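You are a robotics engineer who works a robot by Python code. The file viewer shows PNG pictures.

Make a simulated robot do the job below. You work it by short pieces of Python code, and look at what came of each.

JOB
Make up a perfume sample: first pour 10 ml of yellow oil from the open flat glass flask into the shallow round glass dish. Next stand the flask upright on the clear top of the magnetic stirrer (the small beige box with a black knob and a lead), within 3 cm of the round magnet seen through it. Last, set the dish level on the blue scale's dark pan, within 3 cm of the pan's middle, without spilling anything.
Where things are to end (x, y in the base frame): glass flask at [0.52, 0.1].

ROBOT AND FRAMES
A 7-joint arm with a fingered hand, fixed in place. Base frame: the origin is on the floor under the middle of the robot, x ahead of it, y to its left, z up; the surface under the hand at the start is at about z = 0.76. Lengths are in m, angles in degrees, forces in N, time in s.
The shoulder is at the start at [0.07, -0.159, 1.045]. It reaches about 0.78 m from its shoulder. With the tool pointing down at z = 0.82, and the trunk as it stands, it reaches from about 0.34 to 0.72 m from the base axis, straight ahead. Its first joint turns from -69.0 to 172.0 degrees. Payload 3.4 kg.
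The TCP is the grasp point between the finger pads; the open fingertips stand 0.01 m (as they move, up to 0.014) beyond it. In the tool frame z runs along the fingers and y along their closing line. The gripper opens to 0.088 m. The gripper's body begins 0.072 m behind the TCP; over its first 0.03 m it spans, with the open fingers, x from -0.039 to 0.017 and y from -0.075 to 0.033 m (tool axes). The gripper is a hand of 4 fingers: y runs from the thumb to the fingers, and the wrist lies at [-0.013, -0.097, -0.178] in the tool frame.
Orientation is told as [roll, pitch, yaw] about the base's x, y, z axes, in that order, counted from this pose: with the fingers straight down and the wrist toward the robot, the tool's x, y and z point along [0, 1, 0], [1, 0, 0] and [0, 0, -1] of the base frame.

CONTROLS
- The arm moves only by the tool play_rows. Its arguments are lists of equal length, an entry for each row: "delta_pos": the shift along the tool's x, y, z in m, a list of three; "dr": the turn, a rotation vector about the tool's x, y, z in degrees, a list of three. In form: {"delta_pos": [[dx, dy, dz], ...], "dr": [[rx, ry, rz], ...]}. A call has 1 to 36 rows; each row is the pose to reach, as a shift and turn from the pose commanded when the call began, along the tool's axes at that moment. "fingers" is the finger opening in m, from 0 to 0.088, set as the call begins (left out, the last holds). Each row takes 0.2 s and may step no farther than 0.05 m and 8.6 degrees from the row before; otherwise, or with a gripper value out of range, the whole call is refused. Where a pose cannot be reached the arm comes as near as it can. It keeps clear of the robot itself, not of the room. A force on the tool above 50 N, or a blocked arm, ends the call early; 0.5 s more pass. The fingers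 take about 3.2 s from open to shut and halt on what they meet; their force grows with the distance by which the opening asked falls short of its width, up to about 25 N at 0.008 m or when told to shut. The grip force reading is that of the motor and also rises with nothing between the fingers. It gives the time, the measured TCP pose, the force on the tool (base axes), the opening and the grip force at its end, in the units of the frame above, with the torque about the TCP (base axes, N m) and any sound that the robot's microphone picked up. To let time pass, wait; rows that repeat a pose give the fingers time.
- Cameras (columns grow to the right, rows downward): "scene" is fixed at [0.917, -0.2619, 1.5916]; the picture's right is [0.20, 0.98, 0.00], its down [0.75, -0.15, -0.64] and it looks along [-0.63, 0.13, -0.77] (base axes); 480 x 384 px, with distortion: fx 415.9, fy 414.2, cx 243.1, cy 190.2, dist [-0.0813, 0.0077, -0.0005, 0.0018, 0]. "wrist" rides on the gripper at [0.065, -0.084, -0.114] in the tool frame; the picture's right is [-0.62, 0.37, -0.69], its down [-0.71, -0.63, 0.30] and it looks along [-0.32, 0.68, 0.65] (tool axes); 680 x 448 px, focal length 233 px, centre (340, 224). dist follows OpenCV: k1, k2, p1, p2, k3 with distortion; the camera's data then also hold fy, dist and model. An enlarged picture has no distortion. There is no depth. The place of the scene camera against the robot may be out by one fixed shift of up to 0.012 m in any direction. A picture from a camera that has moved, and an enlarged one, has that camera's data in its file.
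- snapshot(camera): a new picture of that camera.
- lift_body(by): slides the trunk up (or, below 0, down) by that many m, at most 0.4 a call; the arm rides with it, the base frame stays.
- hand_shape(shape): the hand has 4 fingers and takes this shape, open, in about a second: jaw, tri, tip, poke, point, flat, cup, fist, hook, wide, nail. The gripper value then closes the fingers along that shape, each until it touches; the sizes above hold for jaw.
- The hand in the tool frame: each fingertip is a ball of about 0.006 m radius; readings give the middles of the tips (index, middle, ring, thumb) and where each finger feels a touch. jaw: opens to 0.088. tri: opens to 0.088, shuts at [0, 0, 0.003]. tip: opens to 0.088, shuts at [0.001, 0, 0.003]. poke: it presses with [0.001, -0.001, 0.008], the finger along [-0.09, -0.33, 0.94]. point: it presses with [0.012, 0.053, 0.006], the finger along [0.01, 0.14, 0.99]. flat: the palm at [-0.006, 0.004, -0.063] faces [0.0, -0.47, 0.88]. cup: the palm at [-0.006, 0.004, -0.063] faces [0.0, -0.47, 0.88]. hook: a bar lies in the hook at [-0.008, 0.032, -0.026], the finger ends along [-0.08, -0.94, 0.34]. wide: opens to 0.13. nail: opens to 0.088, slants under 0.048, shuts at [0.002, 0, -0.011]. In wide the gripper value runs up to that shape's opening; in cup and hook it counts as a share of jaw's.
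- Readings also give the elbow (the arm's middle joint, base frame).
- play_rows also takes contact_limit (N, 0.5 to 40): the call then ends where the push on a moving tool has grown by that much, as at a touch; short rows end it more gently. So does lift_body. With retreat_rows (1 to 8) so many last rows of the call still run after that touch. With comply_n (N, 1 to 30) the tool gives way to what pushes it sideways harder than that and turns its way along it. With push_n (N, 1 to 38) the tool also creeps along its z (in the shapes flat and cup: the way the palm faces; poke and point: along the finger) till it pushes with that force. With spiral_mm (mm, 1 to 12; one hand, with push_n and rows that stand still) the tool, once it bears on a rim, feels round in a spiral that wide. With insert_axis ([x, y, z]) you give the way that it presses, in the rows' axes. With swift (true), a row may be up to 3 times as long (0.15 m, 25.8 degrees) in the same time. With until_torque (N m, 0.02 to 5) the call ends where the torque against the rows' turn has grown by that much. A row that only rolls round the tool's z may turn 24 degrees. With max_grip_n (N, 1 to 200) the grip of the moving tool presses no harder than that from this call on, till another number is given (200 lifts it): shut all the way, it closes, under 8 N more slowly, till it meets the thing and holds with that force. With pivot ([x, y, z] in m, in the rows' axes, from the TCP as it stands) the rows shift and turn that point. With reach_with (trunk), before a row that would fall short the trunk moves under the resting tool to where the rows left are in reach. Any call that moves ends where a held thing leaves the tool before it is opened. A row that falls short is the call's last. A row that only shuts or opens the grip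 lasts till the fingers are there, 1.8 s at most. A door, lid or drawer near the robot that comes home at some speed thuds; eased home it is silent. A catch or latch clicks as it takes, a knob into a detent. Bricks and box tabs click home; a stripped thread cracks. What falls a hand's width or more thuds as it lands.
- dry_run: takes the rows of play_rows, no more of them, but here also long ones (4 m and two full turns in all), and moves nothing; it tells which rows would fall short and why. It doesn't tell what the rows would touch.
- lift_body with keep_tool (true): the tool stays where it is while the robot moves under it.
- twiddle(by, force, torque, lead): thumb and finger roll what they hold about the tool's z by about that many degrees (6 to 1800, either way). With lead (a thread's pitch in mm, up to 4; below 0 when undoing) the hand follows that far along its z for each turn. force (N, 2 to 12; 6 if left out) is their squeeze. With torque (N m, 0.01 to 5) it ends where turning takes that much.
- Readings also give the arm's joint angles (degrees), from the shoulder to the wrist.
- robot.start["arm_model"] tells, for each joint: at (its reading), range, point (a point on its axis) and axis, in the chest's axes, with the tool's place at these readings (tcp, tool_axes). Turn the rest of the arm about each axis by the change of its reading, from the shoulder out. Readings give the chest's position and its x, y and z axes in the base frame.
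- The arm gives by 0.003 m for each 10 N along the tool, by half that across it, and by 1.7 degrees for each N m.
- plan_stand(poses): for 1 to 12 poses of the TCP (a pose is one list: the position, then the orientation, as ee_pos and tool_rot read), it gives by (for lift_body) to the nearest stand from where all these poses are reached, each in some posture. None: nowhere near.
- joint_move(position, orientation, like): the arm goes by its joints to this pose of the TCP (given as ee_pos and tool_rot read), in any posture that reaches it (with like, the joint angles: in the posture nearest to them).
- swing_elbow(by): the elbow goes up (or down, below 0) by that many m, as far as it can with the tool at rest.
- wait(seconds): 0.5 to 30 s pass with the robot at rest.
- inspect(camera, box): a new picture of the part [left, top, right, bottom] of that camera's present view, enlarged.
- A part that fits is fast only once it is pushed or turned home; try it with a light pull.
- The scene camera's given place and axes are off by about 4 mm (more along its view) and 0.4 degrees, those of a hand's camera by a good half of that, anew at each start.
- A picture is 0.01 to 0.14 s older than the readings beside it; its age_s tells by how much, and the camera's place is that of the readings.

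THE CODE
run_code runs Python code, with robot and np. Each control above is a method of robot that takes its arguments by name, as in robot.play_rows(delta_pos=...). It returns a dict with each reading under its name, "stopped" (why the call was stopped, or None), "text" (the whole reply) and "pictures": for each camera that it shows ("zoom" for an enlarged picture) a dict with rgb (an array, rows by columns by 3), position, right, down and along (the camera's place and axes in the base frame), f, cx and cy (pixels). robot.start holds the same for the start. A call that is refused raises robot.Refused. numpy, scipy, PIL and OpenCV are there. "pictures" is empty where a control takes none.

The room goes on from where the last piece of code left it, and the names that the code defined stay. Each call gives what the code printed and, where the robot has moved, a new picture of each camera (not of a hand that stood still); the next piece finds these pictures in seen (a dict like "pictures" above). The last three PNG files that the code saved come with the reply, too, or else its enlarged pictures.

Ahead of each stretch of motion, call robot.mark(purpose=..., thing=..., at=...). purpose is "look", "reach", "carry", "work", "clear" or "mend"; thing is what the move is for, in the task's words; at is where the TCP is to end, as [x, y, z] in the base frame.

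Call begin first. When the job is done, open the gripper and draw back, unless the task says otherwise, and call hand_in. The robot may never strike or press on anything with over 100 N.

Request:
begin()

```text
The code runs in /workdir/runs/start0.
time_s: 0.0
ee_pos: [0.2655, -0.3726, 1.0779]
tool_rot: [0.1, 0.0, 0.0]
ft_force: [0.9, 0.0, -0.5]
moment: [-0.02, 0.01, 0.02]
grip_width: 0.0876
grip_force: 0.0
shape: jaw
fingertips: [[0.005, 0.0487, 0.0019], [-0.0092, 0.0502, 0.0035], [-0.0229, 0.0509, 0.0], [-0.0012, -0.0498, 0.0005]]
joint angles: [152.0, -19.2, -92.3, 122.8, -115.5, 86.0, 76.8]
elbow: [0.1983, -0.094, 1.2884]
trunk travel left (down, up): [-0.668, 0.172]
chest position: [-0.0003, -0.0001, 1.0446]
chest axes: [[1.0, 0.0, 0.0], [0.0, 1.0, 0.0011], [0.0, -0.0011, 1.0]]
at 0 s; pictures: scene, wrist
```

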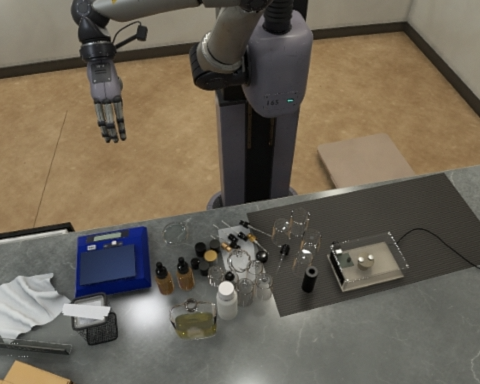

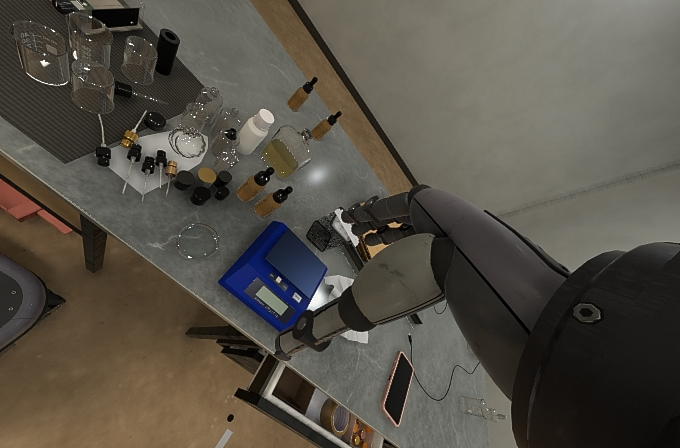

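```python
from PIL import Image
import json
print({k:(v if k!='pictures' else None) for k,v in robot.start.items()})
for c,p in robot.start['pictures'].items():
    print(c,{k:(v if k!='rgb' else v.shape) for k,v in p.items()})
Z={}
def insp(name,cam,box):
    r=robot.inspect(camera=cam,box=box)
    p=r['pictures']['zoom']
    Z[name]=p
    Image.fromarray(p['rgb']).save(name+'.png')
    print(name,{k:(v if k!='rgb' else v.shape) for k,v in p.items()})
    return p
insp('s_flask','scene',[150,270,250,350]);
insp('s_dish','scene',[140,200,220,264]);
insp('s_stir','scene',[320,220,420,300]);
```

```text
{'stopped': None, 'text': 'time_s: 0.0\nee_pos: [0.2655, -0.3726, 1.0779]\ntool_rot: [0.1, 0.0, 0.0]\nft_force: [0.9, 0.0, -0.5]\nmoment: [-0.02, 0.01, 0.02]\ngrip_width: 0.0876\ngrip_force: 0.0\nshape: jaw\nfingertips: [[0.005, 0.0487, 0.0019], [-0.0092, 0.0502, 0.0035], [-0.0229, 0.0509, 0.0], [-0.0012, -0.0498, 0.0005]]\njoint angles: [152.0, -19.2, -92.3, 122.8, -115.5, 86.0, 76.8]\nelbow: [0.1983, -0.094, 1.2884]\ntrunk travel left (down, up): [-0.668, 0.172]\nchest position: [-0.0003, -0.0001, 1.0446]\nchest axes: [[1.0, 0.0, 0.0], [0.0, 1.0, 0.0011], [0.0, -0.0011, 1.0]]', 'time_s': 0.0, 'ee_pos': [0.2655, -0.3726, 1.0779], 'tool_rot': [0.1, 0.0, 0.0], 'ft_force': [0.9, 0.0, -0.5], 'moment': [-0.02, 0.01, 0.02], 'grip_width': 0.0876, 'grip_force': 0.0, 'shape': 'jaw', 'fingertips': [[0.005, 0.0487, 0.0019], [-0.0092, 0.0502, 0.0035], [-0.0229, 0.0509, 0.0], [-0.0012, -0.0498, 0.0005]], 'joint angles': [152.0, -19.2, -92.3, 122.8, -115.5, 86.0, 76.8], 'elbow': [0.1983, -0.094, 1.2884], 'trunk travel left (down, up)': [-0.668, 0.172], 'chest position': [-0.0003, -0.0001, 1.0446], 'chest axes': [[1.0, 0.0, 0.0], [0.0, 1.0, 0.0011], [0.0, -0.0011, 1.0]], 'pictures': None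, 'arm_model': {'at': [151.96, -19.17, -92.25, 122.84, -115.49, 85.99, 76.75], 'range': [[-66.0, 170.0], [-23.0, 147.0], [-147.0, 147.0], [2.0, 144.0], [-164.0, 164.0], [-115.0, 115.0], [-172.0, 172.0]], 'point': [[0.07, -0.091, 0.0004], [0.07, -0.1577, 0.0004], [0.1072, -0.13, 0.0704], [0.1976, -0.0925, 0.2424], [0.1969, -0.1901, 0.2492], [0.169, -0.3831, 0.211], [0.2021, -0.3832, 0.1671]], 'axis': [[0.0, -1.0, 0.0011], [0.8827, -0.0005, -0.47], [0.444, 0.3293, 0.8334], [0.888, -0.0376, -0.4582], [-0.1403, -0.9713, -0.1923], [0.7774, -0.2283, 0.5861], [0.6018, -0.0009, -0.7986]], 'slides': [False, False, False, False, False, False, False], 'tcp': [0.2659, -0.3707, 0.0331], 'tool_axes': [[-0.0001, 1.0, -0.0012], [1.0, 0.0001, 0.0], [0.0, -0.0012, -1.0]]}}
scene {'position': array([ 0.917 , -0.2619,  1.5916]), 'right': array([0.201 , 0.9796, 0.    ]), 'down': array([ 0.7539, -0.1547, -0.6385]), 'along': array([-0.6255,  0.1283, -0.7696]), 'f': 415.9, 'cx': 243.1, 'cy': 190.2, 'fy': 414.2, 'dist': array([-0.0813,  0.0077, -0.0005,  0.0018,  0.    ]), 'model': 'radial', 'age_s': 0.084, 'rgb': (384, 480, 3)}
wrist {'position': array([ 0.1824, -0.3083,  1.1897]), 'right': array([ 0.3679, -0.6212,  0.692 ]), 'down': array([-0.6297, -0.714 , -0.3062]), 'along': array([ 0.6843, -0.3231, -0.6537]), 'f': 232.6, 'cx': 340.0, 'cy': 224.0, 'age_s': 0.036, 'rgb': (448, 680, 3)}
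s_flask {'position': array([ 0.917 , -0.2619,  1.5916]), 'right': array([0.201 , 0.9796, 0.    ]), 'down': array([ 0.7539, -0.1547, -0.6385]), 'along': array([-0.6255,  0.1283, -0.7696]), 'f': 1924.7, 'cx': 443.7, 'cy': -372.2, 'age_s': 0.084, 'rgb': (384, 480, 3)}
s_dish {'position': array([ 0.917 , -0.2619,  1.5916]), 'right': array([0.201 , 0.9796, 0.    ]), 'down': array([ 0.7539, -0.1547, -0.6385]), 'along': array([-0.6255,  0.1283, -0.7696]), 'f': 2459.3, 'cx': 616.1, 'cy': -58.5, 'age_s': 0.084, 'rgb': (384, 480, 3)}
s_stir {'position': array([ 0.917 , -0.2619,  1.5916]), 'right': array([0.201 , 0.9796, 0.    ]), 'down': array([ 0.7539, -0.1547, -0.6385]), 'along': array([-0.6255,  0.1283, -0.7696]), 'f': 1934.7, 'cx': -358.5, 'cy': -139.5, 'age_s': 0.084, 'rgb': (384, 480, 3)}
at 0 s; pictures: s_flask.png, s_dish.png, s_stir.png
```

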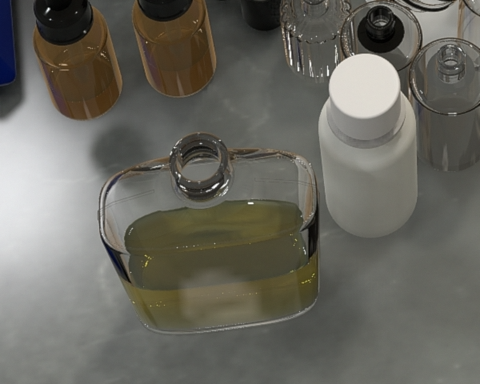

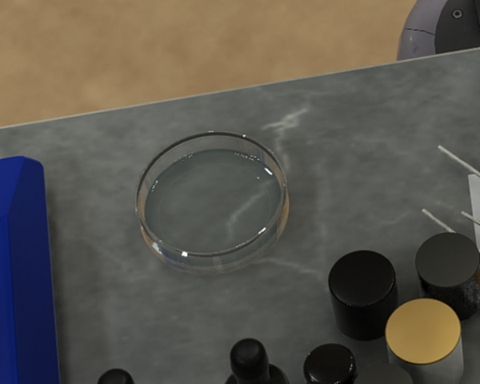

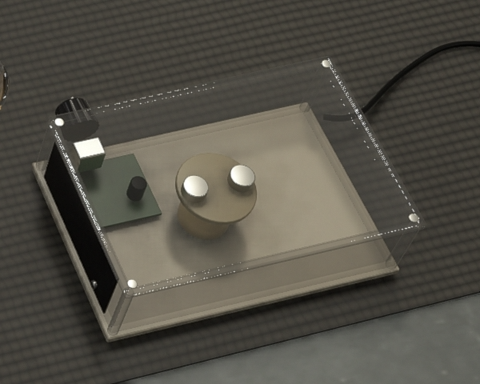

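```python
insp('w_flask','wrist',[240,100,340,190]);
insp('w_dish','wrist',[160,205,250,275]);
insp('w_scale','wrist',[200,205,350,340]);
```

```text
w_flask {'position': array([ 0.1824, -0.3083,  1.1897]), 'right': array([ 0.3679, -0.6212,  0.692 ]), 'down': array([-0.6297, -0.714 , -0.3062]), 'along': array([ 0.6843, -0.3231, -0.6537]), 'f': 1157.9, 'cx': 588.9, 'cy': 617.2, 'age_s': 0.036, 'rgb': (448, 680, 3)}
w_dish {'position': array([ 0.1824, -0.3083,  1.1897]), 'right': array([ 0.3679, -0.6212,  0.692 ]), 'down': array([-0.6297, -0.714 , -0.3062]), 'along': array([ 0.6843, -0.3231, -0.6537]), 'f': 1488.8, 'cx': 1204.0, 'cy': 121.6, 'age_s': 0.036, 'rgb': (448, 680, 3)}
w_scale {'position': array([ 0.1824, -0.3083,  1.1897]), 'right': array([ 0.3679, -0.6212,  0.692 ]), 'down': array([-0.6297, -0.714 , -0.3062]), 'along': array([ 0.6843, -0.3231, -0.6537]), 'f': 771.9, 'cx': 555.7, 'cy': 63.1, 'age_s': 0.036, 'rgb': (448, 680, 3)}
at 0 s; pictures: w_flask.png, w_dish.png, w_scale.png
```

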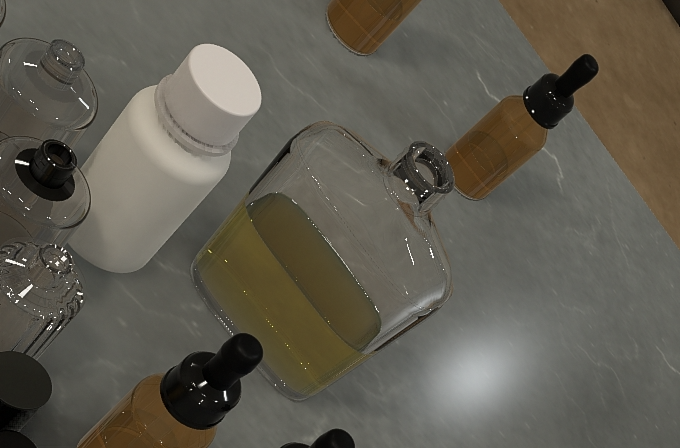

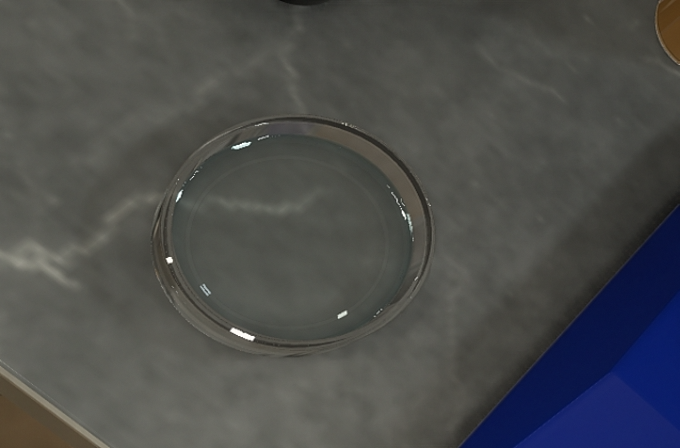

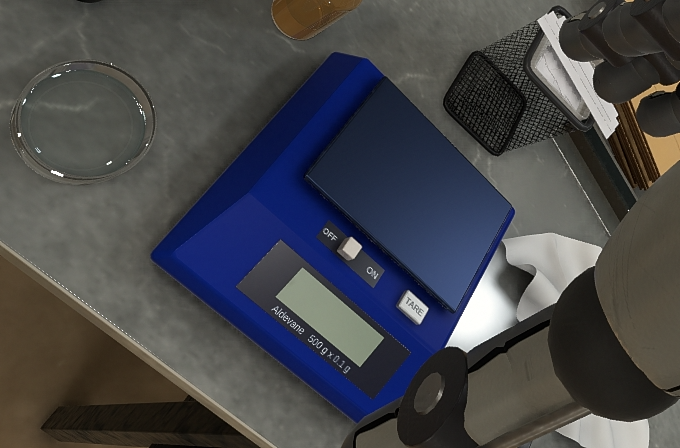

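```python
insp('s_scale','scene',[60,215,170,303]);
insp('s_mid','scene',[130,190,340,358]);
insp('w_stir','wrist',[60,0,200,92]);
```

```text
s_scale {'position': array([ 0.917 , -0.2619,  1.5916]), 'right': array([0.201 , 0.9796, 0.    ]), 'down': array([ 0.7539, -0.1547, -0.6385]), 'along': array([-0.6255,  0.1283, -0.7696]), 'f': 1743.4, 'cx': 787.4, 'cy': -103.9, 'age_s': 0.084, 'rgb': (384, 480, 3)}
s_mid {'position': array([ 0.917 , -0.2619,  1.5916]), 'right': array([0.201 , 0.9796, 0.    ]), 'down': array([ 0.7539, -0.1547, -0.6385]), 'along': array([-0.6255,  0.1283, -0.7696]), 'f': 926.4, 'cx': 259.1, 'cy': 0.3, 'age_s': 0.084, 'rgb': (384, 480, 3)}
w_stir {'position': array([ 0.1824, -0.3083,  1.1897]), 'right': array([ 0.3679, -0.6212,  0.692 ]), 'down': array([-0.6297, -0.714 , -0.3062]), 'along': array([ 0.6843, -0.3231, -0.6537]), 'f': 1129.9, 'cx': 1360.0, 'cy': 1088.0, 'age_s': 0.036, 'rgb': (448, 680, 3)}
at 0 s; pictures: s_scale.png, s_mid.png, w_stir.png
```

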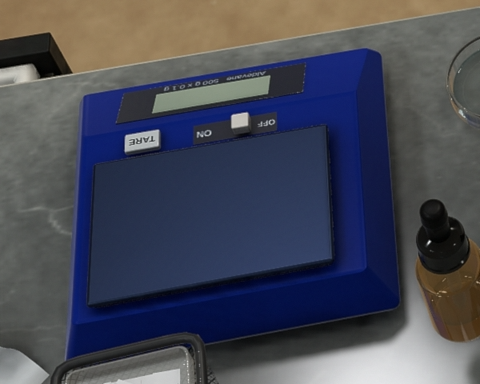

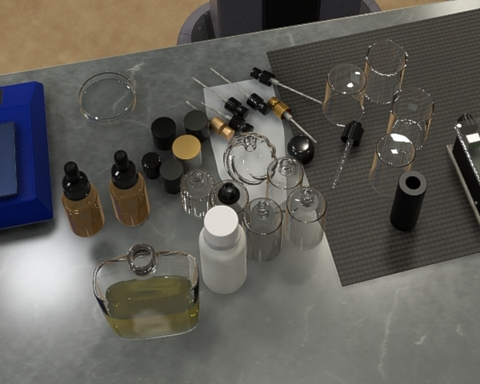

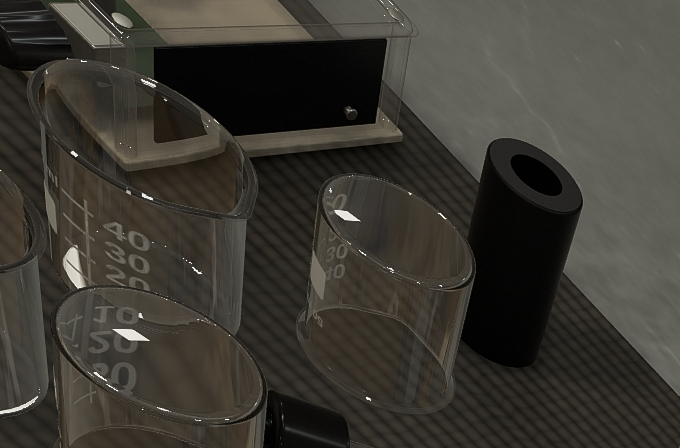

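```python
np.set_printoptions(precision=4,suppress=True,linewidth=150)
def ray(p,u,v):
    if isinstance(p,str): p=Z[p]
    d=np.array(p['along'])+np.array(p['right'])*(u-p['cx'])/p['f']+np.array(p['down'])*(v-p['cy'])/p['f']
    return np.array(p['position']),d/np.linalg.norm(d)
def proj(p,X):
    if isinstance(p,str): p=Z[p]
    d=np.asarray(X)-p['position']
    z=d@p['along']
    return np.stack([p['cx']+p['f']*(d@p['right'])/z,p['cy']+p['f']*(d@p['down'])/z],-1)
def tri(*obs):
    A=np.zeros((3,3));b=np.zeros(3);rs=[]
    for o in obs:
        c,d=ray(*o);M=np.eye(3)-np.outer(d,d);A+=M;b+=M@c;rs.append((c,M))
    X=np.linalg.solve(A,b)
    return X,[round(float(np.linalg.norm(M@(X-c))),4) for c,M in rs]
def onz(p,u,v,z):
    c,d=ray(p,u,v);return c+d*(z-c[2])/d[2]
print('flask mouth',tri(('s_flask',198,160),('w_flask',429,167)))
print('white cap',tri(('s_flask',365,83),('w_flask',225,80)))
print('dish rim',tri(('s_dish',211.5,193),('w_dish',296,231)))
for a,b in [((328,124),(305,177)),((332,260),(384,76)),((89,304),(514,207)),((95,165),(453,310))]:
    print('pan',tri(('s_scale',*a),('w_scale',*b)))
print('tare',tri(('s_scale',143,139),('w_scale',414,306)))
print('switch',tri(('s_scale',240,120),('w_scale',352,247)))
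print('dropper top',tri(('s_mid',121,157),('w_flask',246,349)))
print('black tube',tri(('s_mid',412,183),('w_stir',537,175)))
print('stir pin',tri(('s_stir',95,284),('w_stir',351,113)))
print('stir corner',tri(('s_stir',108,338),('w_stir',402,138)))
print('stir screw',tri(('s_stir',59,122),('w_stir',122,20)))
```

```text
flask mouth (array([ 0.5916, -0.2902,  0.8962]), [0.0007, 0.0007])
white cap (array([ 0.5598, -0.2203,  0.87  ]), [0.0011, 0.0011])
dish rim (array([ 0.342 , -0.3085,  0.7661]), [0.0015, 0.0015])
pan (array([ 0.3802, -0.402 ,  0.8024]), [0.0013, 0.0013])
pan (array([ 0.463 , -0.4015,  0.8044]), [0.0002, 0.0002])
pan (array([ 0.4629, -0.5219,  0.8056]), [0.003, 0.003])
pan (array([ 0.3813, -0.5218,  0.8029]), [0.0013, 0.0013])
tare (array([ 0.3682, -0.499 ,  0.8004]), [0.0017, 0.0017])
switch (array([ 0.3685, -0.4474,  0.8027]), [0.001, 0.001])
dropper top (array([ 0.4798, -0.2979,  0.8649]), [0.0004, 0.0004])
black tube (array([ 0.5409, -0.039 ,  0.8364]), [0.0041, 0.0041])
stir pin (array([0.5467, 0.0308, 0.7812]), [0.0039, 0.0039])
stir corner (array([0.5682, 0.0315, 0.7687]), [0.0037, 0.0037])
stir screw (array([0.4769, 0.033 , 0.8122]), [0.0047, 0.0047])
at 0 s; pictures: none, as the robot has not moved
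```

```python
import cv2
from PIL import ImageDraw
def show(p,name,scale=2,crop=None,pts=None,lines=None,grid=50,gamma=1.0):
    if isinstance(p,str): p=Z[p]
    im=p['rgb']
    if gamma!=1: im=(255*(im/255.)**gamma).astype(np.uint8)
    x0,y0=0,0
    if crop: x0,y0,x1,y1=crop; im=im[y0:y1,x0:x1]
    I=Image.fromarray(im).resize((int(im.shape[1]*scale),int(im.shape[0]*scale)),Image.BICUBIC)
    D=ImageDraw.Draw(I)
    if grid:
        for x in range((x0//grid+1)*grid,x0+im.shape[1],grid):
            D.line([((x-x0)*scale,0),((x-x0)*scale,8)],fill=(255,255,0));D.text(((x-x0)*scale+2,8),str(x),fill=(255,255,0))
            for y in range((y0//grid+1)*grid,y0+im.shape[0],grid):
                D.ellipse([(x-x0)*scale-1,(y-y0)*scale-1,(x-x0)*scale+1,(y-y0)*scale+1],fill=(0,255,255))
        for y in range((y0//grid+1)*grid,y0+im.shape[0],grid):
            D.line([(0,(y-y0)*scale),(8,(y-y0)*scale)],fill=(255,255,0));D.text((10,(y-y0)*scale),str(y),fill=(255,255,0))
    if pts is not None:
        for X in pts:
            u,v=proj(p,X);u=(u-x0)*scale;v=(v-y0)*scale
            D.ellipse([u-2,v-2,u+2,v+2],fill=(255,0,0))
    if lines is not None:
        cols=[(255,0,0),(0,255,0),(0,128,255),(255,0,255),(255,160,0)]
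        for i,L in enumerate(lines):
            uv=(proj(p,np.array(L))-[x0,y0])*scale
            for q in uv: D.point(tuple(q),fill=cols[i%5]); D.point((q[0]+1,q[1]),fill=cols[i%5])
    I.save(name+'.png')
from scipy.spatial.transform import Rotation as Rot, Slerp
R0=np.array([[0,1,0],[1,0,0],[0,0,-1.]]).T
def Rof(rpy): return Rot.from_euler('xyz',rpy,degrees=True).as_matrix()@R0
def rpyof(R): return Rot.from_matrix(R@R0.T).as_euler('xyz',degrees=True)
st=robot.start
tips=np.array(st['ee_pos'])+np.array(st['fingertips'])@Rof(st['tool_rot']).T
insp('s_hand','scene',[75,90,155,154]);
insp('s_flask2','scene',[154,286,234,350]);
insp('w_flask2','wrist',[235,114,349,189]);
show('s_hand','a',2,pts=tips)
show('s_flask2','b',2.5)
show('w_flask2','c',2)
```

```text
s_hand {'position': array([ 0.917 , -0.2619,  1.5916]), 'right': array([0.201 , 0.9796, 0.    ]), 'down': array([ 0.7539, -0.1547, -0.6385]), 'along': array([-0.6255,  0.1283, -0.7696]), 'f': 2403.4, 'cx': 991.7, 'cy': 593.7, 'age_s': 0.084, 'rgb': (384, 480, 3)}
s_flask2 {'position': array([ 0.917 , -0.2619,  1.5916]), 'right': array([0.201 , 0.9796, 0.    ]), 'down': array([ 0.7539, -0.1547, -0.6385]), 'along': array([-0.6255,  0.1283, -0.7696]), 'f': 2395.9, 'cx': 527.9, 'cy': -556.8, 'age_s': 0.084, 'rgb': (384, 480, 3)}
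w_flask2 {'position': array([ 0.1824, -0.3083,  1.1897]), 'right': array([ 0.3679, -0.6212,  0.692 ]), 'down': array([-0.6297, -0.714 , -0.3062]), 'along': array([ 0.6843, -0.3231, -0.6537]), 'f': 1387.5, 'cx': 626.3, 'cy': 656.5, 'age_s': 0.036, 'rgb': (448, 680, 3)}
at 0 s; pictures: a.png, b.png, c.png
```

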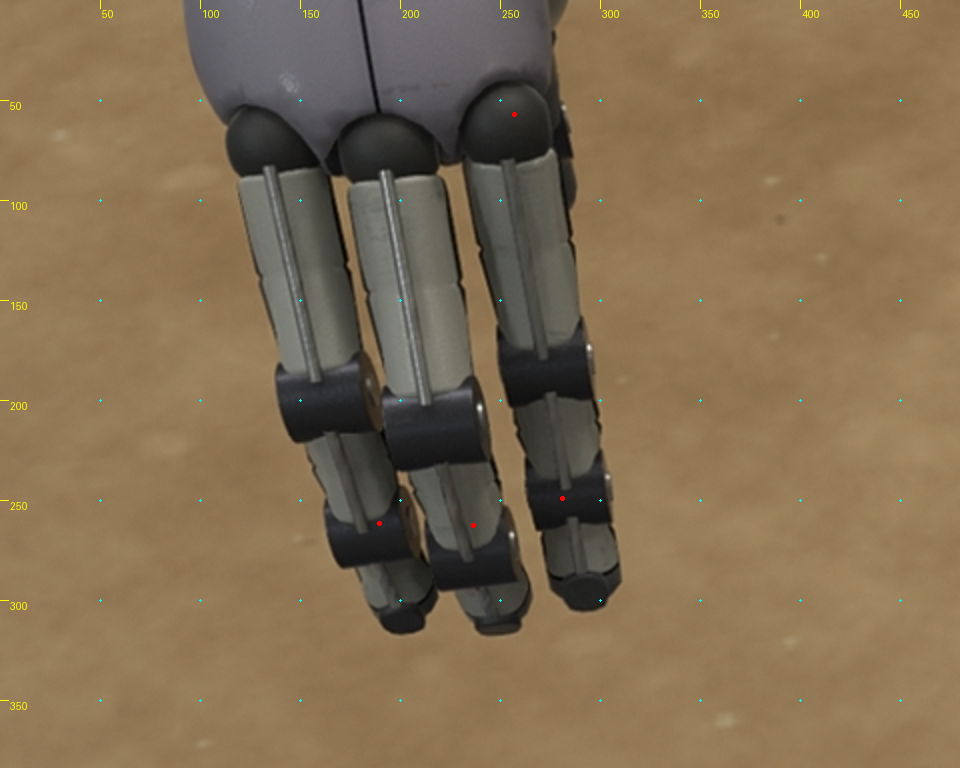

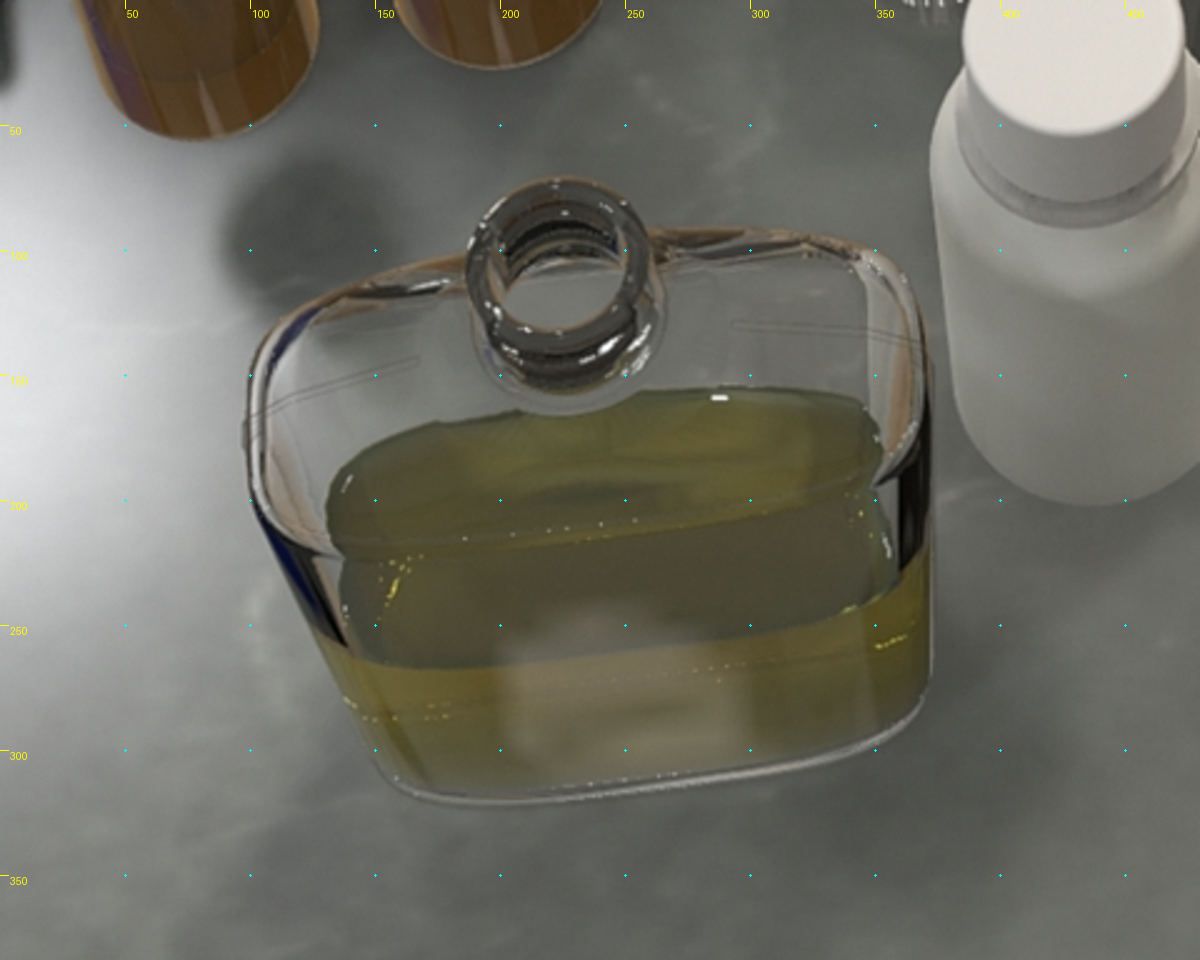

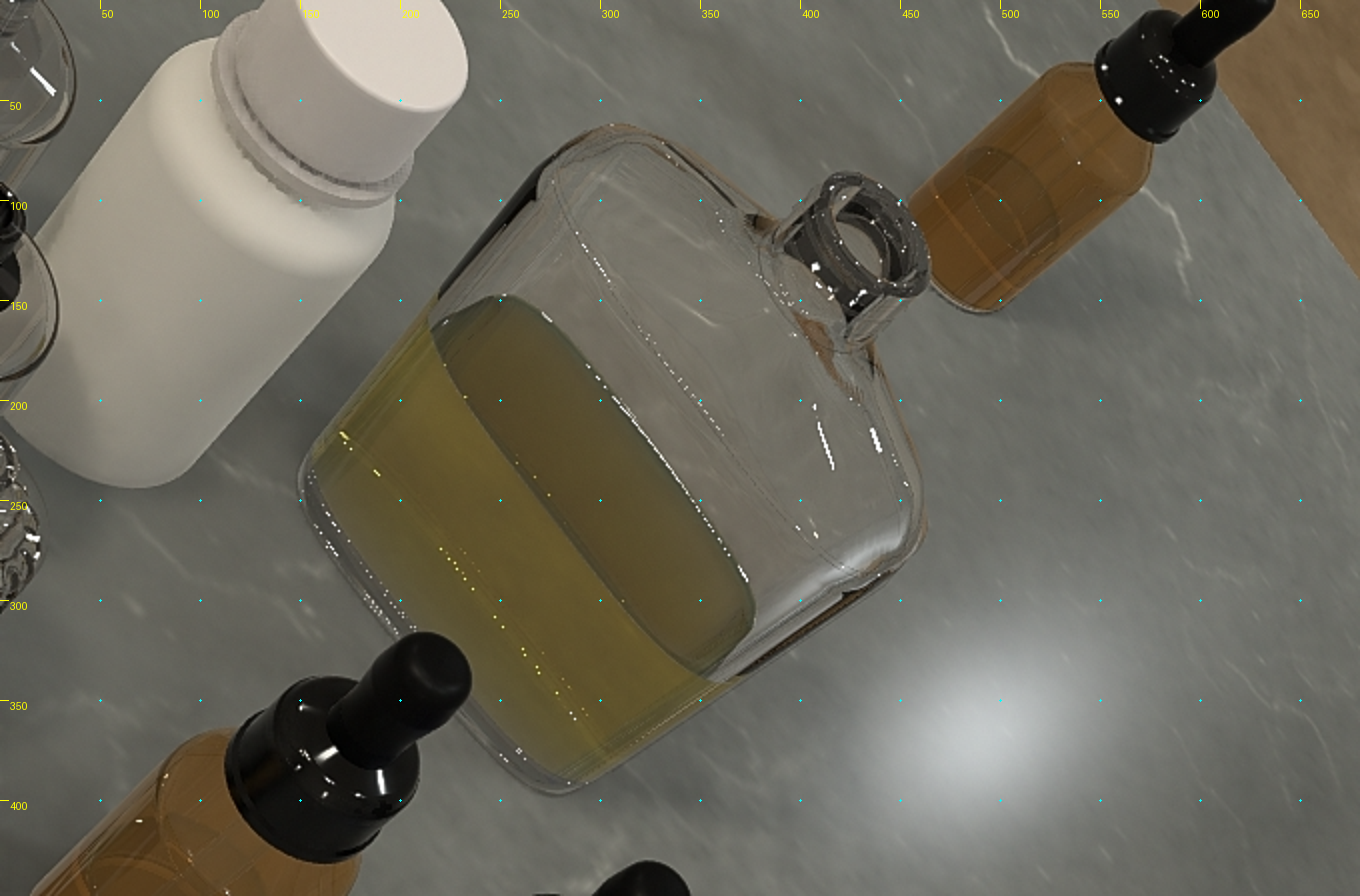

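```python
from scipy.optimize import least_squares
pairs={'mouth':(('s_flask2',223,105),('w_flask2',436,117)),
'cap':(('s_flask',365,83),('w_flask',225,80)),
'dish':(('s_dish',211.5,193),('w_dish',296,231)),
'p1':(('s_scale',328,124),('w_scale',305,177)),'p2':(('s_scale',332,260),('w_scale',384,76)),
'p3':(('s_scale',89,304),('w_scale',514,207)),'p4':(('s_scale',95,165),('w_scale',453,310)),
'tare':(('s_scale',143,139),('w_scale',414,306)),'sw':(('s_scale',240,120),('w_scale',352,247)),
'drop':(('s_mid',121,157),('w_flask',246,349)),'tube':(('s_mid',412,183),('w_stir',537,175)),
'pin':(('s_stir',95,284),('w_stir',351,113)),'sc':(('s_stir',108,338),('w_stir',402,138)),'screw':(('s_stir',59,122),('w_stir',122,20))}
def corr(p,x):
    if isinstance(p,str): p=Z[p]
    q=dict(p);M=np.array([p['right'],p['down'],p['along']]).T
    q['position']=np.array(p['position'])+M@x[:3]
    M=M@Rot.from_rotvec(x[3:6]).as_matrix()
    q['right'],q['down'],q['along']=M.T
    return q
keys=list(pairs)
X0=np.array([tri(*pairs[k])[0] for k in keys])
tipuv=np.array([(292,290),(248,303),(200,300)])
def res(x):
    xs,xw,X=x[:6],x[6:12],x[12:].reshape(-1,3)
    r=[xs[:3]/0.007,xs[3:]/np.radians(0.3),xw[:3]/0.0018,xw[3:]/np.radians(0.17)]
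    for k,P in zip(keys,X):
        a,b=pairs[k]
        r.append((proj(corr(a[0],xs),P)-a[1:])/1.5);r.append((proj(corr(b[0],xw),P)-b[1:])/1.5)
    r.append((proj(corr('s_hand',xs),tips[:3])-tipuv).ravel()/5)
    return np.concatenate(r)
s=least_squares(res,np.r_[np.zeros(12),X0.ravel()],x_scale=0.01)
xs,xw=s.x[:6],s.x[6:12]
print(xs[:3],np.degrees(xs[3:]),xw[:3],np.degrees(xw[3:]),s.cost)
for k,P in zip(keys,s.x[12:].reshape(-1,3)): print(k,P)
insp('s_right','scene',[0,230,192,384]);
insp('w_right','wrist',[290,180,420,290]);
insp('s_arm','scene',[50,0,290,192]);
```

```text
[-0.0046 -0.008  -0.005 ] [0.2604 0.2106 0.1014] [0.0007 0.0008 0.0006] [ 0.0096  0.0391 -0.1097] 7.519985757590328
mouth [ 0.5828 -0.2915  0.9026]
cap [ 0.5515 -0.2222  0.8767]
dish [ 0.3367 -0.309   0.7802]
p1 [ 0.374  -0.401   0.8151]
p2 [ 0.4556 -0.4011  0.8149]
p3 [ 0.4559 -0.5194  0.8161]
p4 [ 0.3755 -0.519   0.8153]
tare [ 0.3625 -0.4962  0.8132]
sw [ 0.3626 -0.4455  0.8156]
drop [ 0.4717 -0.2991  0.8736]
tube [ 0.534  -0.0412  0.8429]
pin [0.5404 0.028  0.7875]
sc [0.5619 0.0288 0.775 ]
screw [0.4709 0.0303 0.8191]
s_right {'position': array([ 0.917 , -0.2619,  1.5916]), 'right': array([0.201 , 0.9796, 0.    ]), 'down': array([ 0.7539, -0.1547, -0.6385]), 'along': array([-0.6255,  0.1283, -0.7696]), 'f': 967.8, 'cx': 598.0, 'cy': -93.2, 'age_s': 0.084, 'rgb': (384, 480, 3)}
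w_right {'position': array([ 0.1824, -0.3083,  1.1897]), 'right': array([ 0.3679, -0.6212,  0.692 ]), 'down': array([-0.6297, -0.714 , -0.3062]), 'along': array([ 0.6843, -0.3231, -0.6537]), 'f': 947.4, 'cx': 278.9, 'cy': 179.2, 'age_s': 0.036, 'rgb': (448, 680, 3)}
s_arm {'position': array([ 0.917 , -0.2619,  1.5916]), 'right': array([0.201 , 0.9796, 0.    ]), 'down': array([ 0.7539, -0.1547, -0.6385]), 'along': array([-0.6255,  0.1283, -0.7696]), 'f': 797.9, 'cx': 387.0, 'cy': 380.3, 'age_s': 0.084, 'rgb': (384, 480, 3)}
at 0 s; pictures: s_right.png, w_right.png, s_arm.png
```

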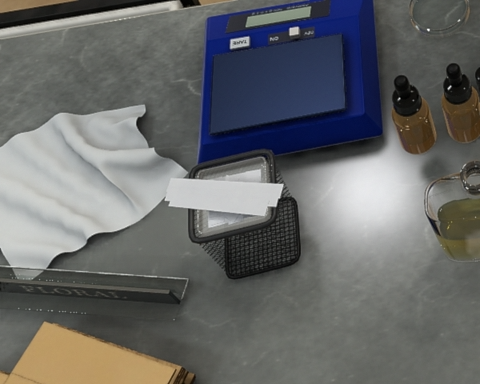

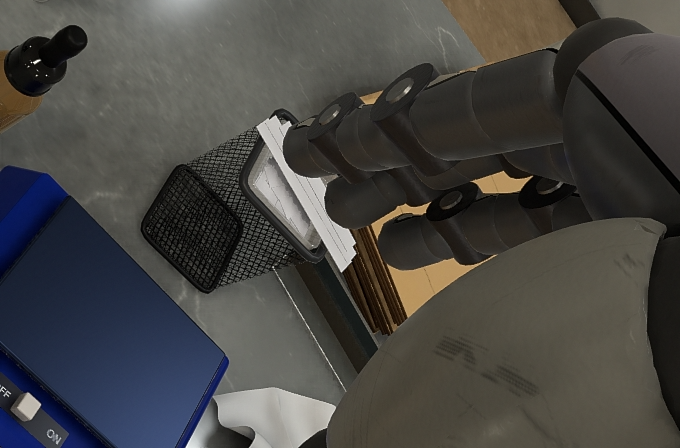

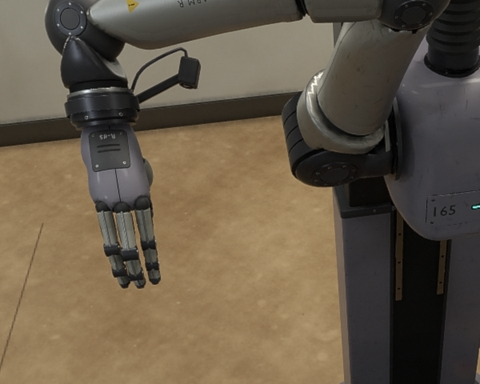

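```python
print(proj('w_right',tips))
show('w_right','a',2,pts=tips)
S=lambda n:corr(n,xs); W=lambda n:corr(n,xw)
print('strip end',tri((S('s_right'),282,194),(W('w_right'),272,120)))
print('strip end2',tri((S('s_right'),168,192),(W('w_right'),349,262)))
print('cup rim corner',tri((S('s_right'),270,153),(W('w_right'),244,180)))
print('cup bot corner',tri((S('s_right'),296,200),(W('w_right'),143,228)))
print('dropper2 top',tri((S('s_right'),400,81),(W('w_right'),75,38)))
print('scale corner',tri((S('s_scale'),400,308),(W('w_scale'),335,53)),tri((S('s_scale'),382,56),(W('w_scale'),152,256)))
```

```text
[[313.2017 149.0538]
 [353.0452 198.3396]
 [406.9051 238.7321]
 [ 78.9132 665.0357]]
strip end (array([ 0.5495, -0.4471,  0.864 ]), [0.0019, 0.0019])
strip end2 (array([ 0.5274, -0.5358,  0.8596]), [0.0003, 0.0003])
cup rim corner (array([ 0.5093, -0.4562,  0.8587]), [0.0001, 0.0001])
cup bot corner (array([ 0.5109, -0.4572,  0.7685]), [0.001, 0.001])
dropper2 top (array([ 0.4733, -0.3443,  0.8748]), [0.0001, 0.0001])
scale corner (array([ 0.4683, -0.3755,  0.7773]), [0.0006, 0.0006]) (array([ 0.3087, -0.3756,  0.7781]), [0.001, 0.001])
at 0 s; pictures: a.png
```

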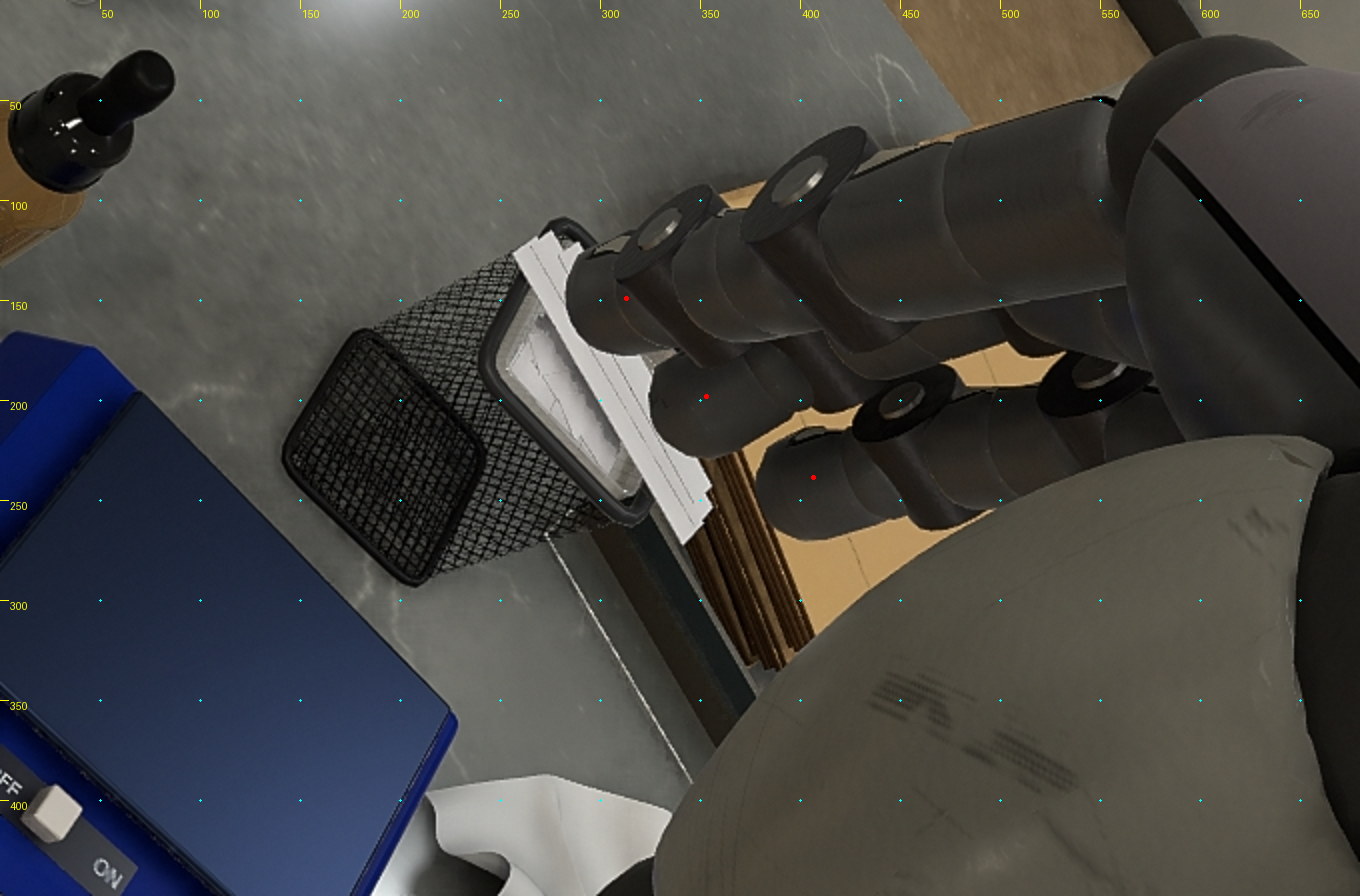

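```python
def sup(cx,cy,z,A,B,n,yaw,N=400):
    t=np.linspace(0,2*np.pi,N);c,s_=np.cos(t),np.sin(t)
    r=(np.abs(c)**n+np.abs(s_)**n)**(-1/n)
    x=B*r*c;y=A*r*s_;k=np.radians(yaw)
    return np.c_[cx+x*np.cos(k)-y*np.sin(k),cy+x*np.sin(k)+y*np.cos(k),np.full(N,z)]
def dcurve(p,L,pts):
    uv=proj(p,L);pts=np.array(pts,float)
    a=uv[:-1];d=uv[1:]-a
    t=np.clip(((pts[:,None]-a)*d).sum(-1)/(d*d).sum(-1),0,1)
    return np.linalg.norm(pts[:,None]-(a+t[...,None]*d),axis=-1).min(1)
sb=np.array([(400,790),(440,802),(520,805),(620,797),(720,783),(820,763),(880,742),(920,710)])/2.5
wb=np.array([(299,490),(310,525),(345,580),(390,638),(465,718),(500,760),(530,787),(555,795)])/2
sl=np.array([(322,632),(360,657),(430,669),(520,665),(640,650),(760,630),(850,611),(895,588),(925,555)])/2.5
wl=np.array([(430,320),(442,360),(480,420),(540,500),(600,575),(660,643),(700,676),(725,683)])/2
ss=np.array([(255,500),(290,540),(340,556),(440,553),(600,537),(740,515),(860,488),(915,450)])/2.5
ws=np.array([(540,180),(560,225),(600,290),(720,445),(810,540),(865,585)])/2
def f(x):
    cx,cy,z0,A,B,n,yaw,zl=x
    return np.r_[dcurve(S('s_flask2'),sup(cx,cy,z0,A,B,n,yaw),sb),dcurve(W('w_flask2'),sup(cx,cy,z0,A,B,n,yaw),wb),
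      dcurve(S('s_flask2'),sup(cx,cy,zl,A,B,n,yaw),sl),dcurve(W('w_flask2'),sup(cx,cy,zl,A,B,n,yaw),wl),(z0-0.768)/0.002]
r=least_squares(f,[0.583,-0.2915,0.768,0.046,0.021,3.5,3,0.81],x_scale=[.001]*5+[.3,1,.001])
print(r.x,r.cost);cx,cy,z0,A,B,n,yaw,zl=r.x
L=[sup(cx,cy,z,A,B,n,yaw) for z in (z0,zl,0.868)]+[sup(0.5828,-0.2915,0.9026,0.012,0.012,2,0,80),sup(0.5828,-0.2915,0.885,0.012,0.012,2,0,80)]
show(S('s_flask2'),'b',2.5,lines=L);show(W('w_flask2'),'c',2,lines=L)
```

```text
[ 0.5831 -0.2915  0.7692  0.0421  0.0172  3.0007 -4.5305  0.8212] 33.1638290288335
at 0 s; pictures: b.png, c.png
```

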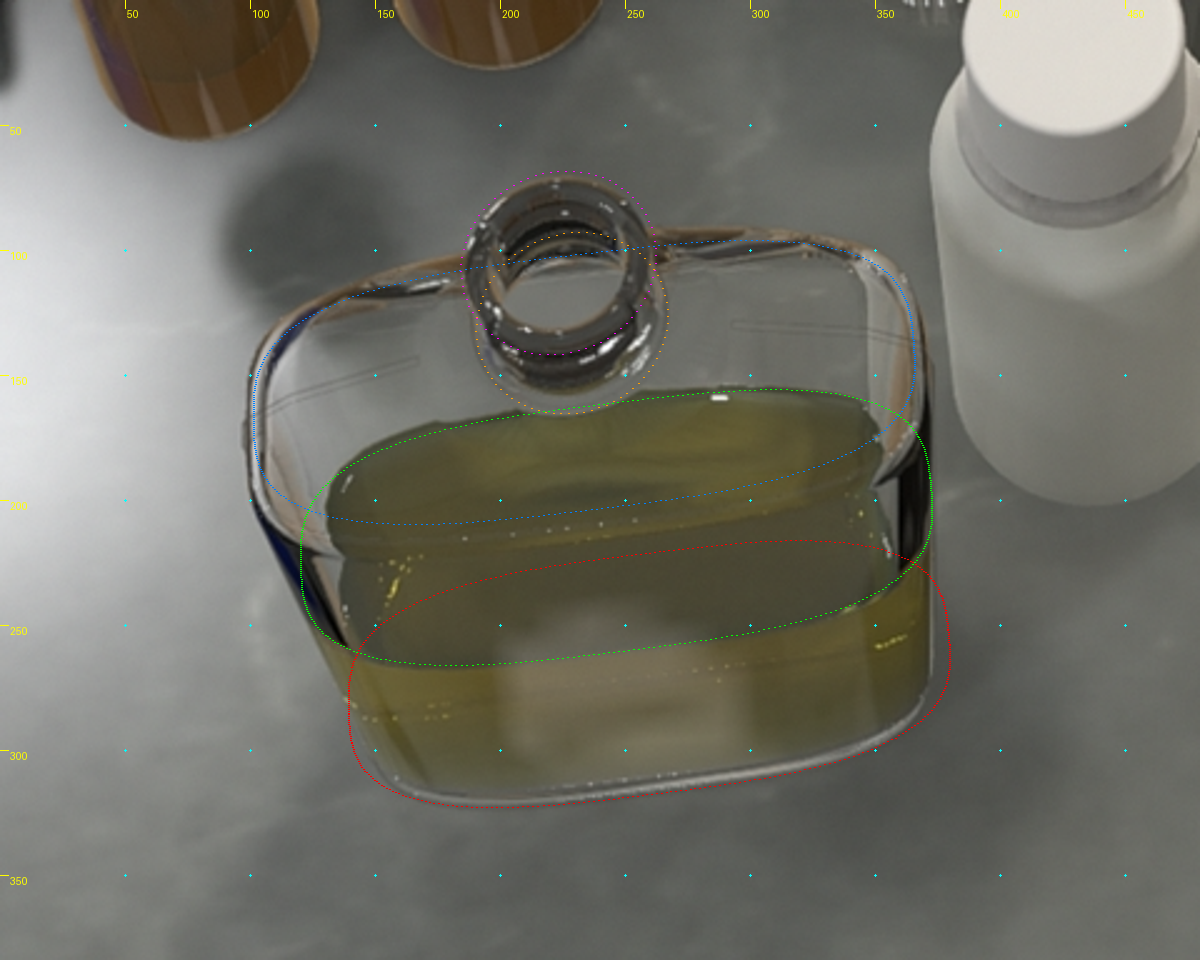

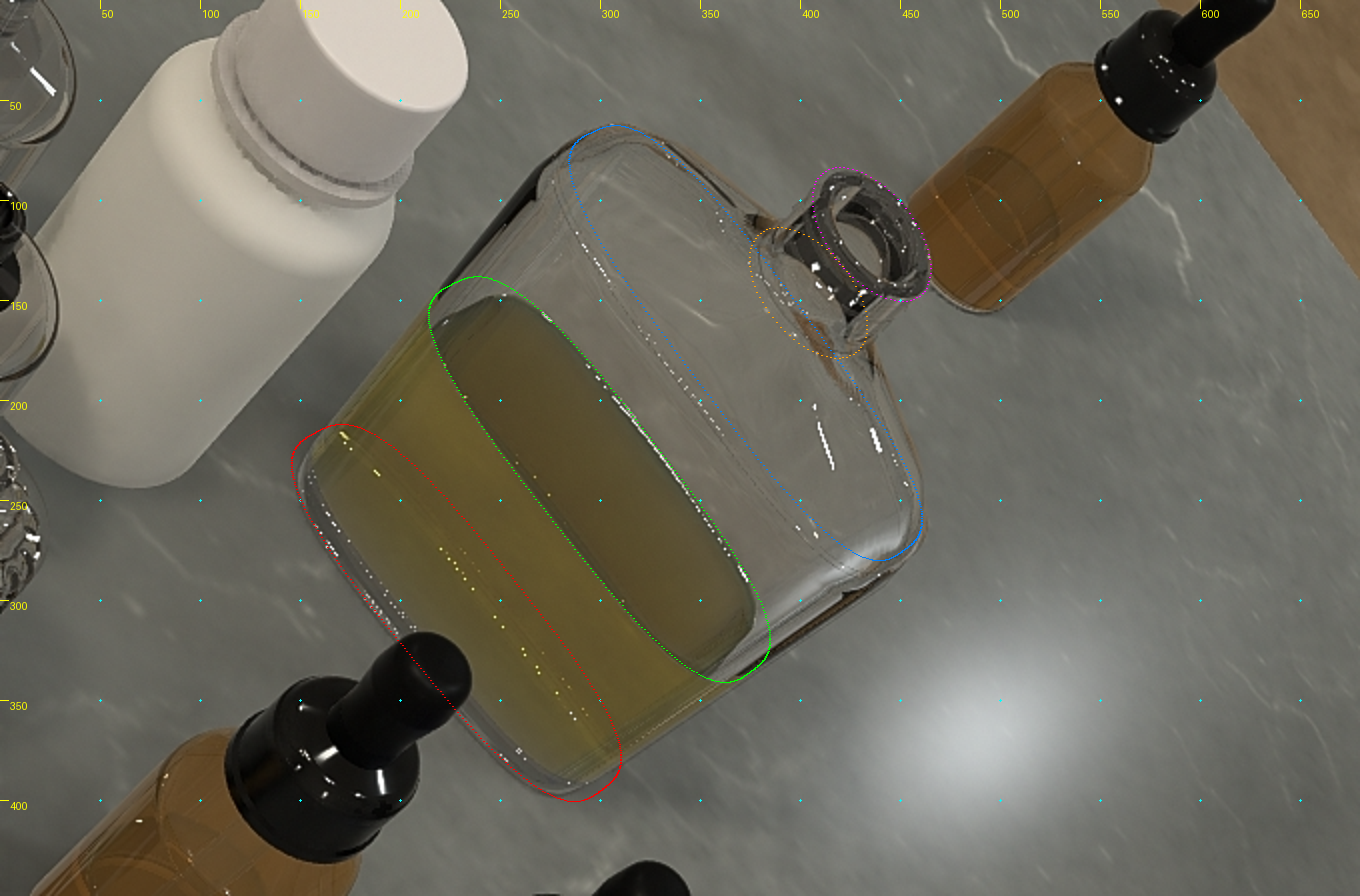

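```python
print('magnet',[onz(S('s_stir'),218.5,181.5,z) for z in (0.805,0.81,0.815)])
print('top screws',[onz(S('s_stir'),u,v,0.819) for u,v in [(59,122),(326,63),(414,218),(132,284)]])
cmd_p=np.array(st['ee_pos']);cmd_R=Rof(st['tool_rot'])
def rows(poses,p0=None,Rc=None):
    p0=cmd_p if p0 is None else p0;Rc=cmd_R if Rc is None else Rc
    return dict(delta_pos=[(Rc.T@(np.array(p)-p0)).tolist() for p,R in poses],dr=[Rot.from_matrix(Rc.T@R).as_rotvec(degrees=True).tolist() for p,R in poses])
def interp(a,b,n):
    sl=Slerp([0,1],Rot.from_matrix([a[1],b[1]]))
    return [(np.array(a[0])+(np.array(b[0])-a[0])*t,sl(t).as_matrix()) for t in np.arange(1,n+1)/n]
def RF(tilt,yaw): return Rot.from_euler('xyz',[-tilt,0,yaw],degrees=True).as_matrix()
ZT=0.765
a_=48
g_f=np.array([0,-0.005,0.068]); Rg=Rof([a_,0,0])
def tool_from(pt_f,pt_w,tilt,yaw):
    F=RF(tilt,yaw);return (np.array(pt_w)+F@(g_f-pt_f),F@Rg)
mouth_f=np.array([0,0,0.137])
G=tool_from(np.zeros(3),[0.583,-0.2915,ZT],0,-4.5)
PG=(G[0]-0.09*G[1][:,2],G[1])
for py in (0,-20,-35,-50):
    L=(G[0]+[0,0,0.135],G[1])
    h=RF(0,py)@[0,1,0]
    m=np.array([0.337,-0.309,0])-0.01*h
    P1=tool_from(mouth_f,m+[0,0,0.96],45,py);P2=tool_from(mouth_f,m+[0,0,0.845],85,py);P3=tool_from(mouth_f,m+[0,0,0.84],95,py)
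    PL=tool_from(np.zeros(3),[0.52,0.1,0.82],0,py)
    path=interp((cmd_p,cmd_R),PG,5)+[G,L]+interp(L,P1,5)+interp(P1,P2,4)+[P3]+interp(P3,P1,3)+interp(P1,(PL[0]+[0,0,.07],PL[1]),5)+[PL]
    r=robot.dry_run(**rows(path));print(py,len(path),P2[0],r['text'])
print(r.keys())
```

```text
magnet [array([0.5097, 0.0977, 0.805 ]), array([0.5122, 0.0954, 0.81  ]), array([0.5147, 0.0931, 0.815 ])]
top screws [array([0.471 , 0.0299, 0.819 ]), array([0.4655, 0.1681, 0.819 ]), array([0.5529, 0.1712, 0.819 ]), array([0.558, 0.033, 0.819])]
0 26 [ 0.337  -0.3882  0.844 ] would fall short: row 16, 17, 18 (row 16: joint 4 at its end (1 is at the shoulder); short by 0.017 m and 9.0 degrees; another posture of the arm reaches the last pose; with reach_with the robot looks for a place from which the rows are in reach)
fingertips at the last pose, as now bent (base frame): [[0.569, 0.1, 0.889], [0.57, 0.092, 0.878], [0.57, 0.08, 0.87], [0.47, 0.096, 0.886]]
-20 26 [ 0.3099 -0.3834  0.844 ] would fall short: row 14, 15, 16, 17, 18, 19, 21, 22, 23, 24, 25, 26 (row 14: joint 4 at its end (1 is at the shoulder); short by 0.014 m and 8.0 degrees; another posture of the arm reaches the last pose; with reach_with the robot looks for a place from which the rows are in reach)
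fingertips at the last pose, as now bent (base frame): [[0.566, 0.084, 0.889], [0.564, 0.075, 0.878], [0.56, 0.064, 0.87], [0.472, 0.114, 0.886]]
-35 26 [ 0.2916 -0.3739  0.844 ] would fall short: row 12, 13, 14, 15, 16, 17, 18, 19, 20, 21, 22, 23, 24, 25, 26 (row 12: joint 4 at its end (1 is at the shoulder); short by 0.014 m and 3.0 degrees; another posture of the arm reaches the last pose; with reach_with the robot looks for a place from which the rows are in reach)
fingertips at the last pose, as now bent (base frame): [[0.56, 0.072, 0.889], [0.556, 0.065, 0.878], [0.55, 0.055, 0.87], [0.477, 0.126, 0.886]]
-50 26 [ 0.2763 -0.3599  0.844 ] would fall short: row 12, 13, 14, 15, 16, 17, 18, 19, 20, 21, 22, 23, 24, 25, 26 (row 12: joint 4 at its end (1 is at the shoulder); short by 0.042 m and 8.0 degrees; another posture of the arm reaches the last pose; with reach_with the robot looks for a place from which the rows are in reach)
fingertips at the last pose, as now bent (base frame): [[0.552, 0.063, 0.889], [0.546, 0.056, 0.878], [0.537, 0.049, 0.87], [0.485, 0.136, 0.886]]
dict_keys(['stopped', 'text', 'would fall short', 'fingertips at the last pose, as now bent (base frame)', 'pictures'])
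at 0 s; pictures: scene, wrist
```

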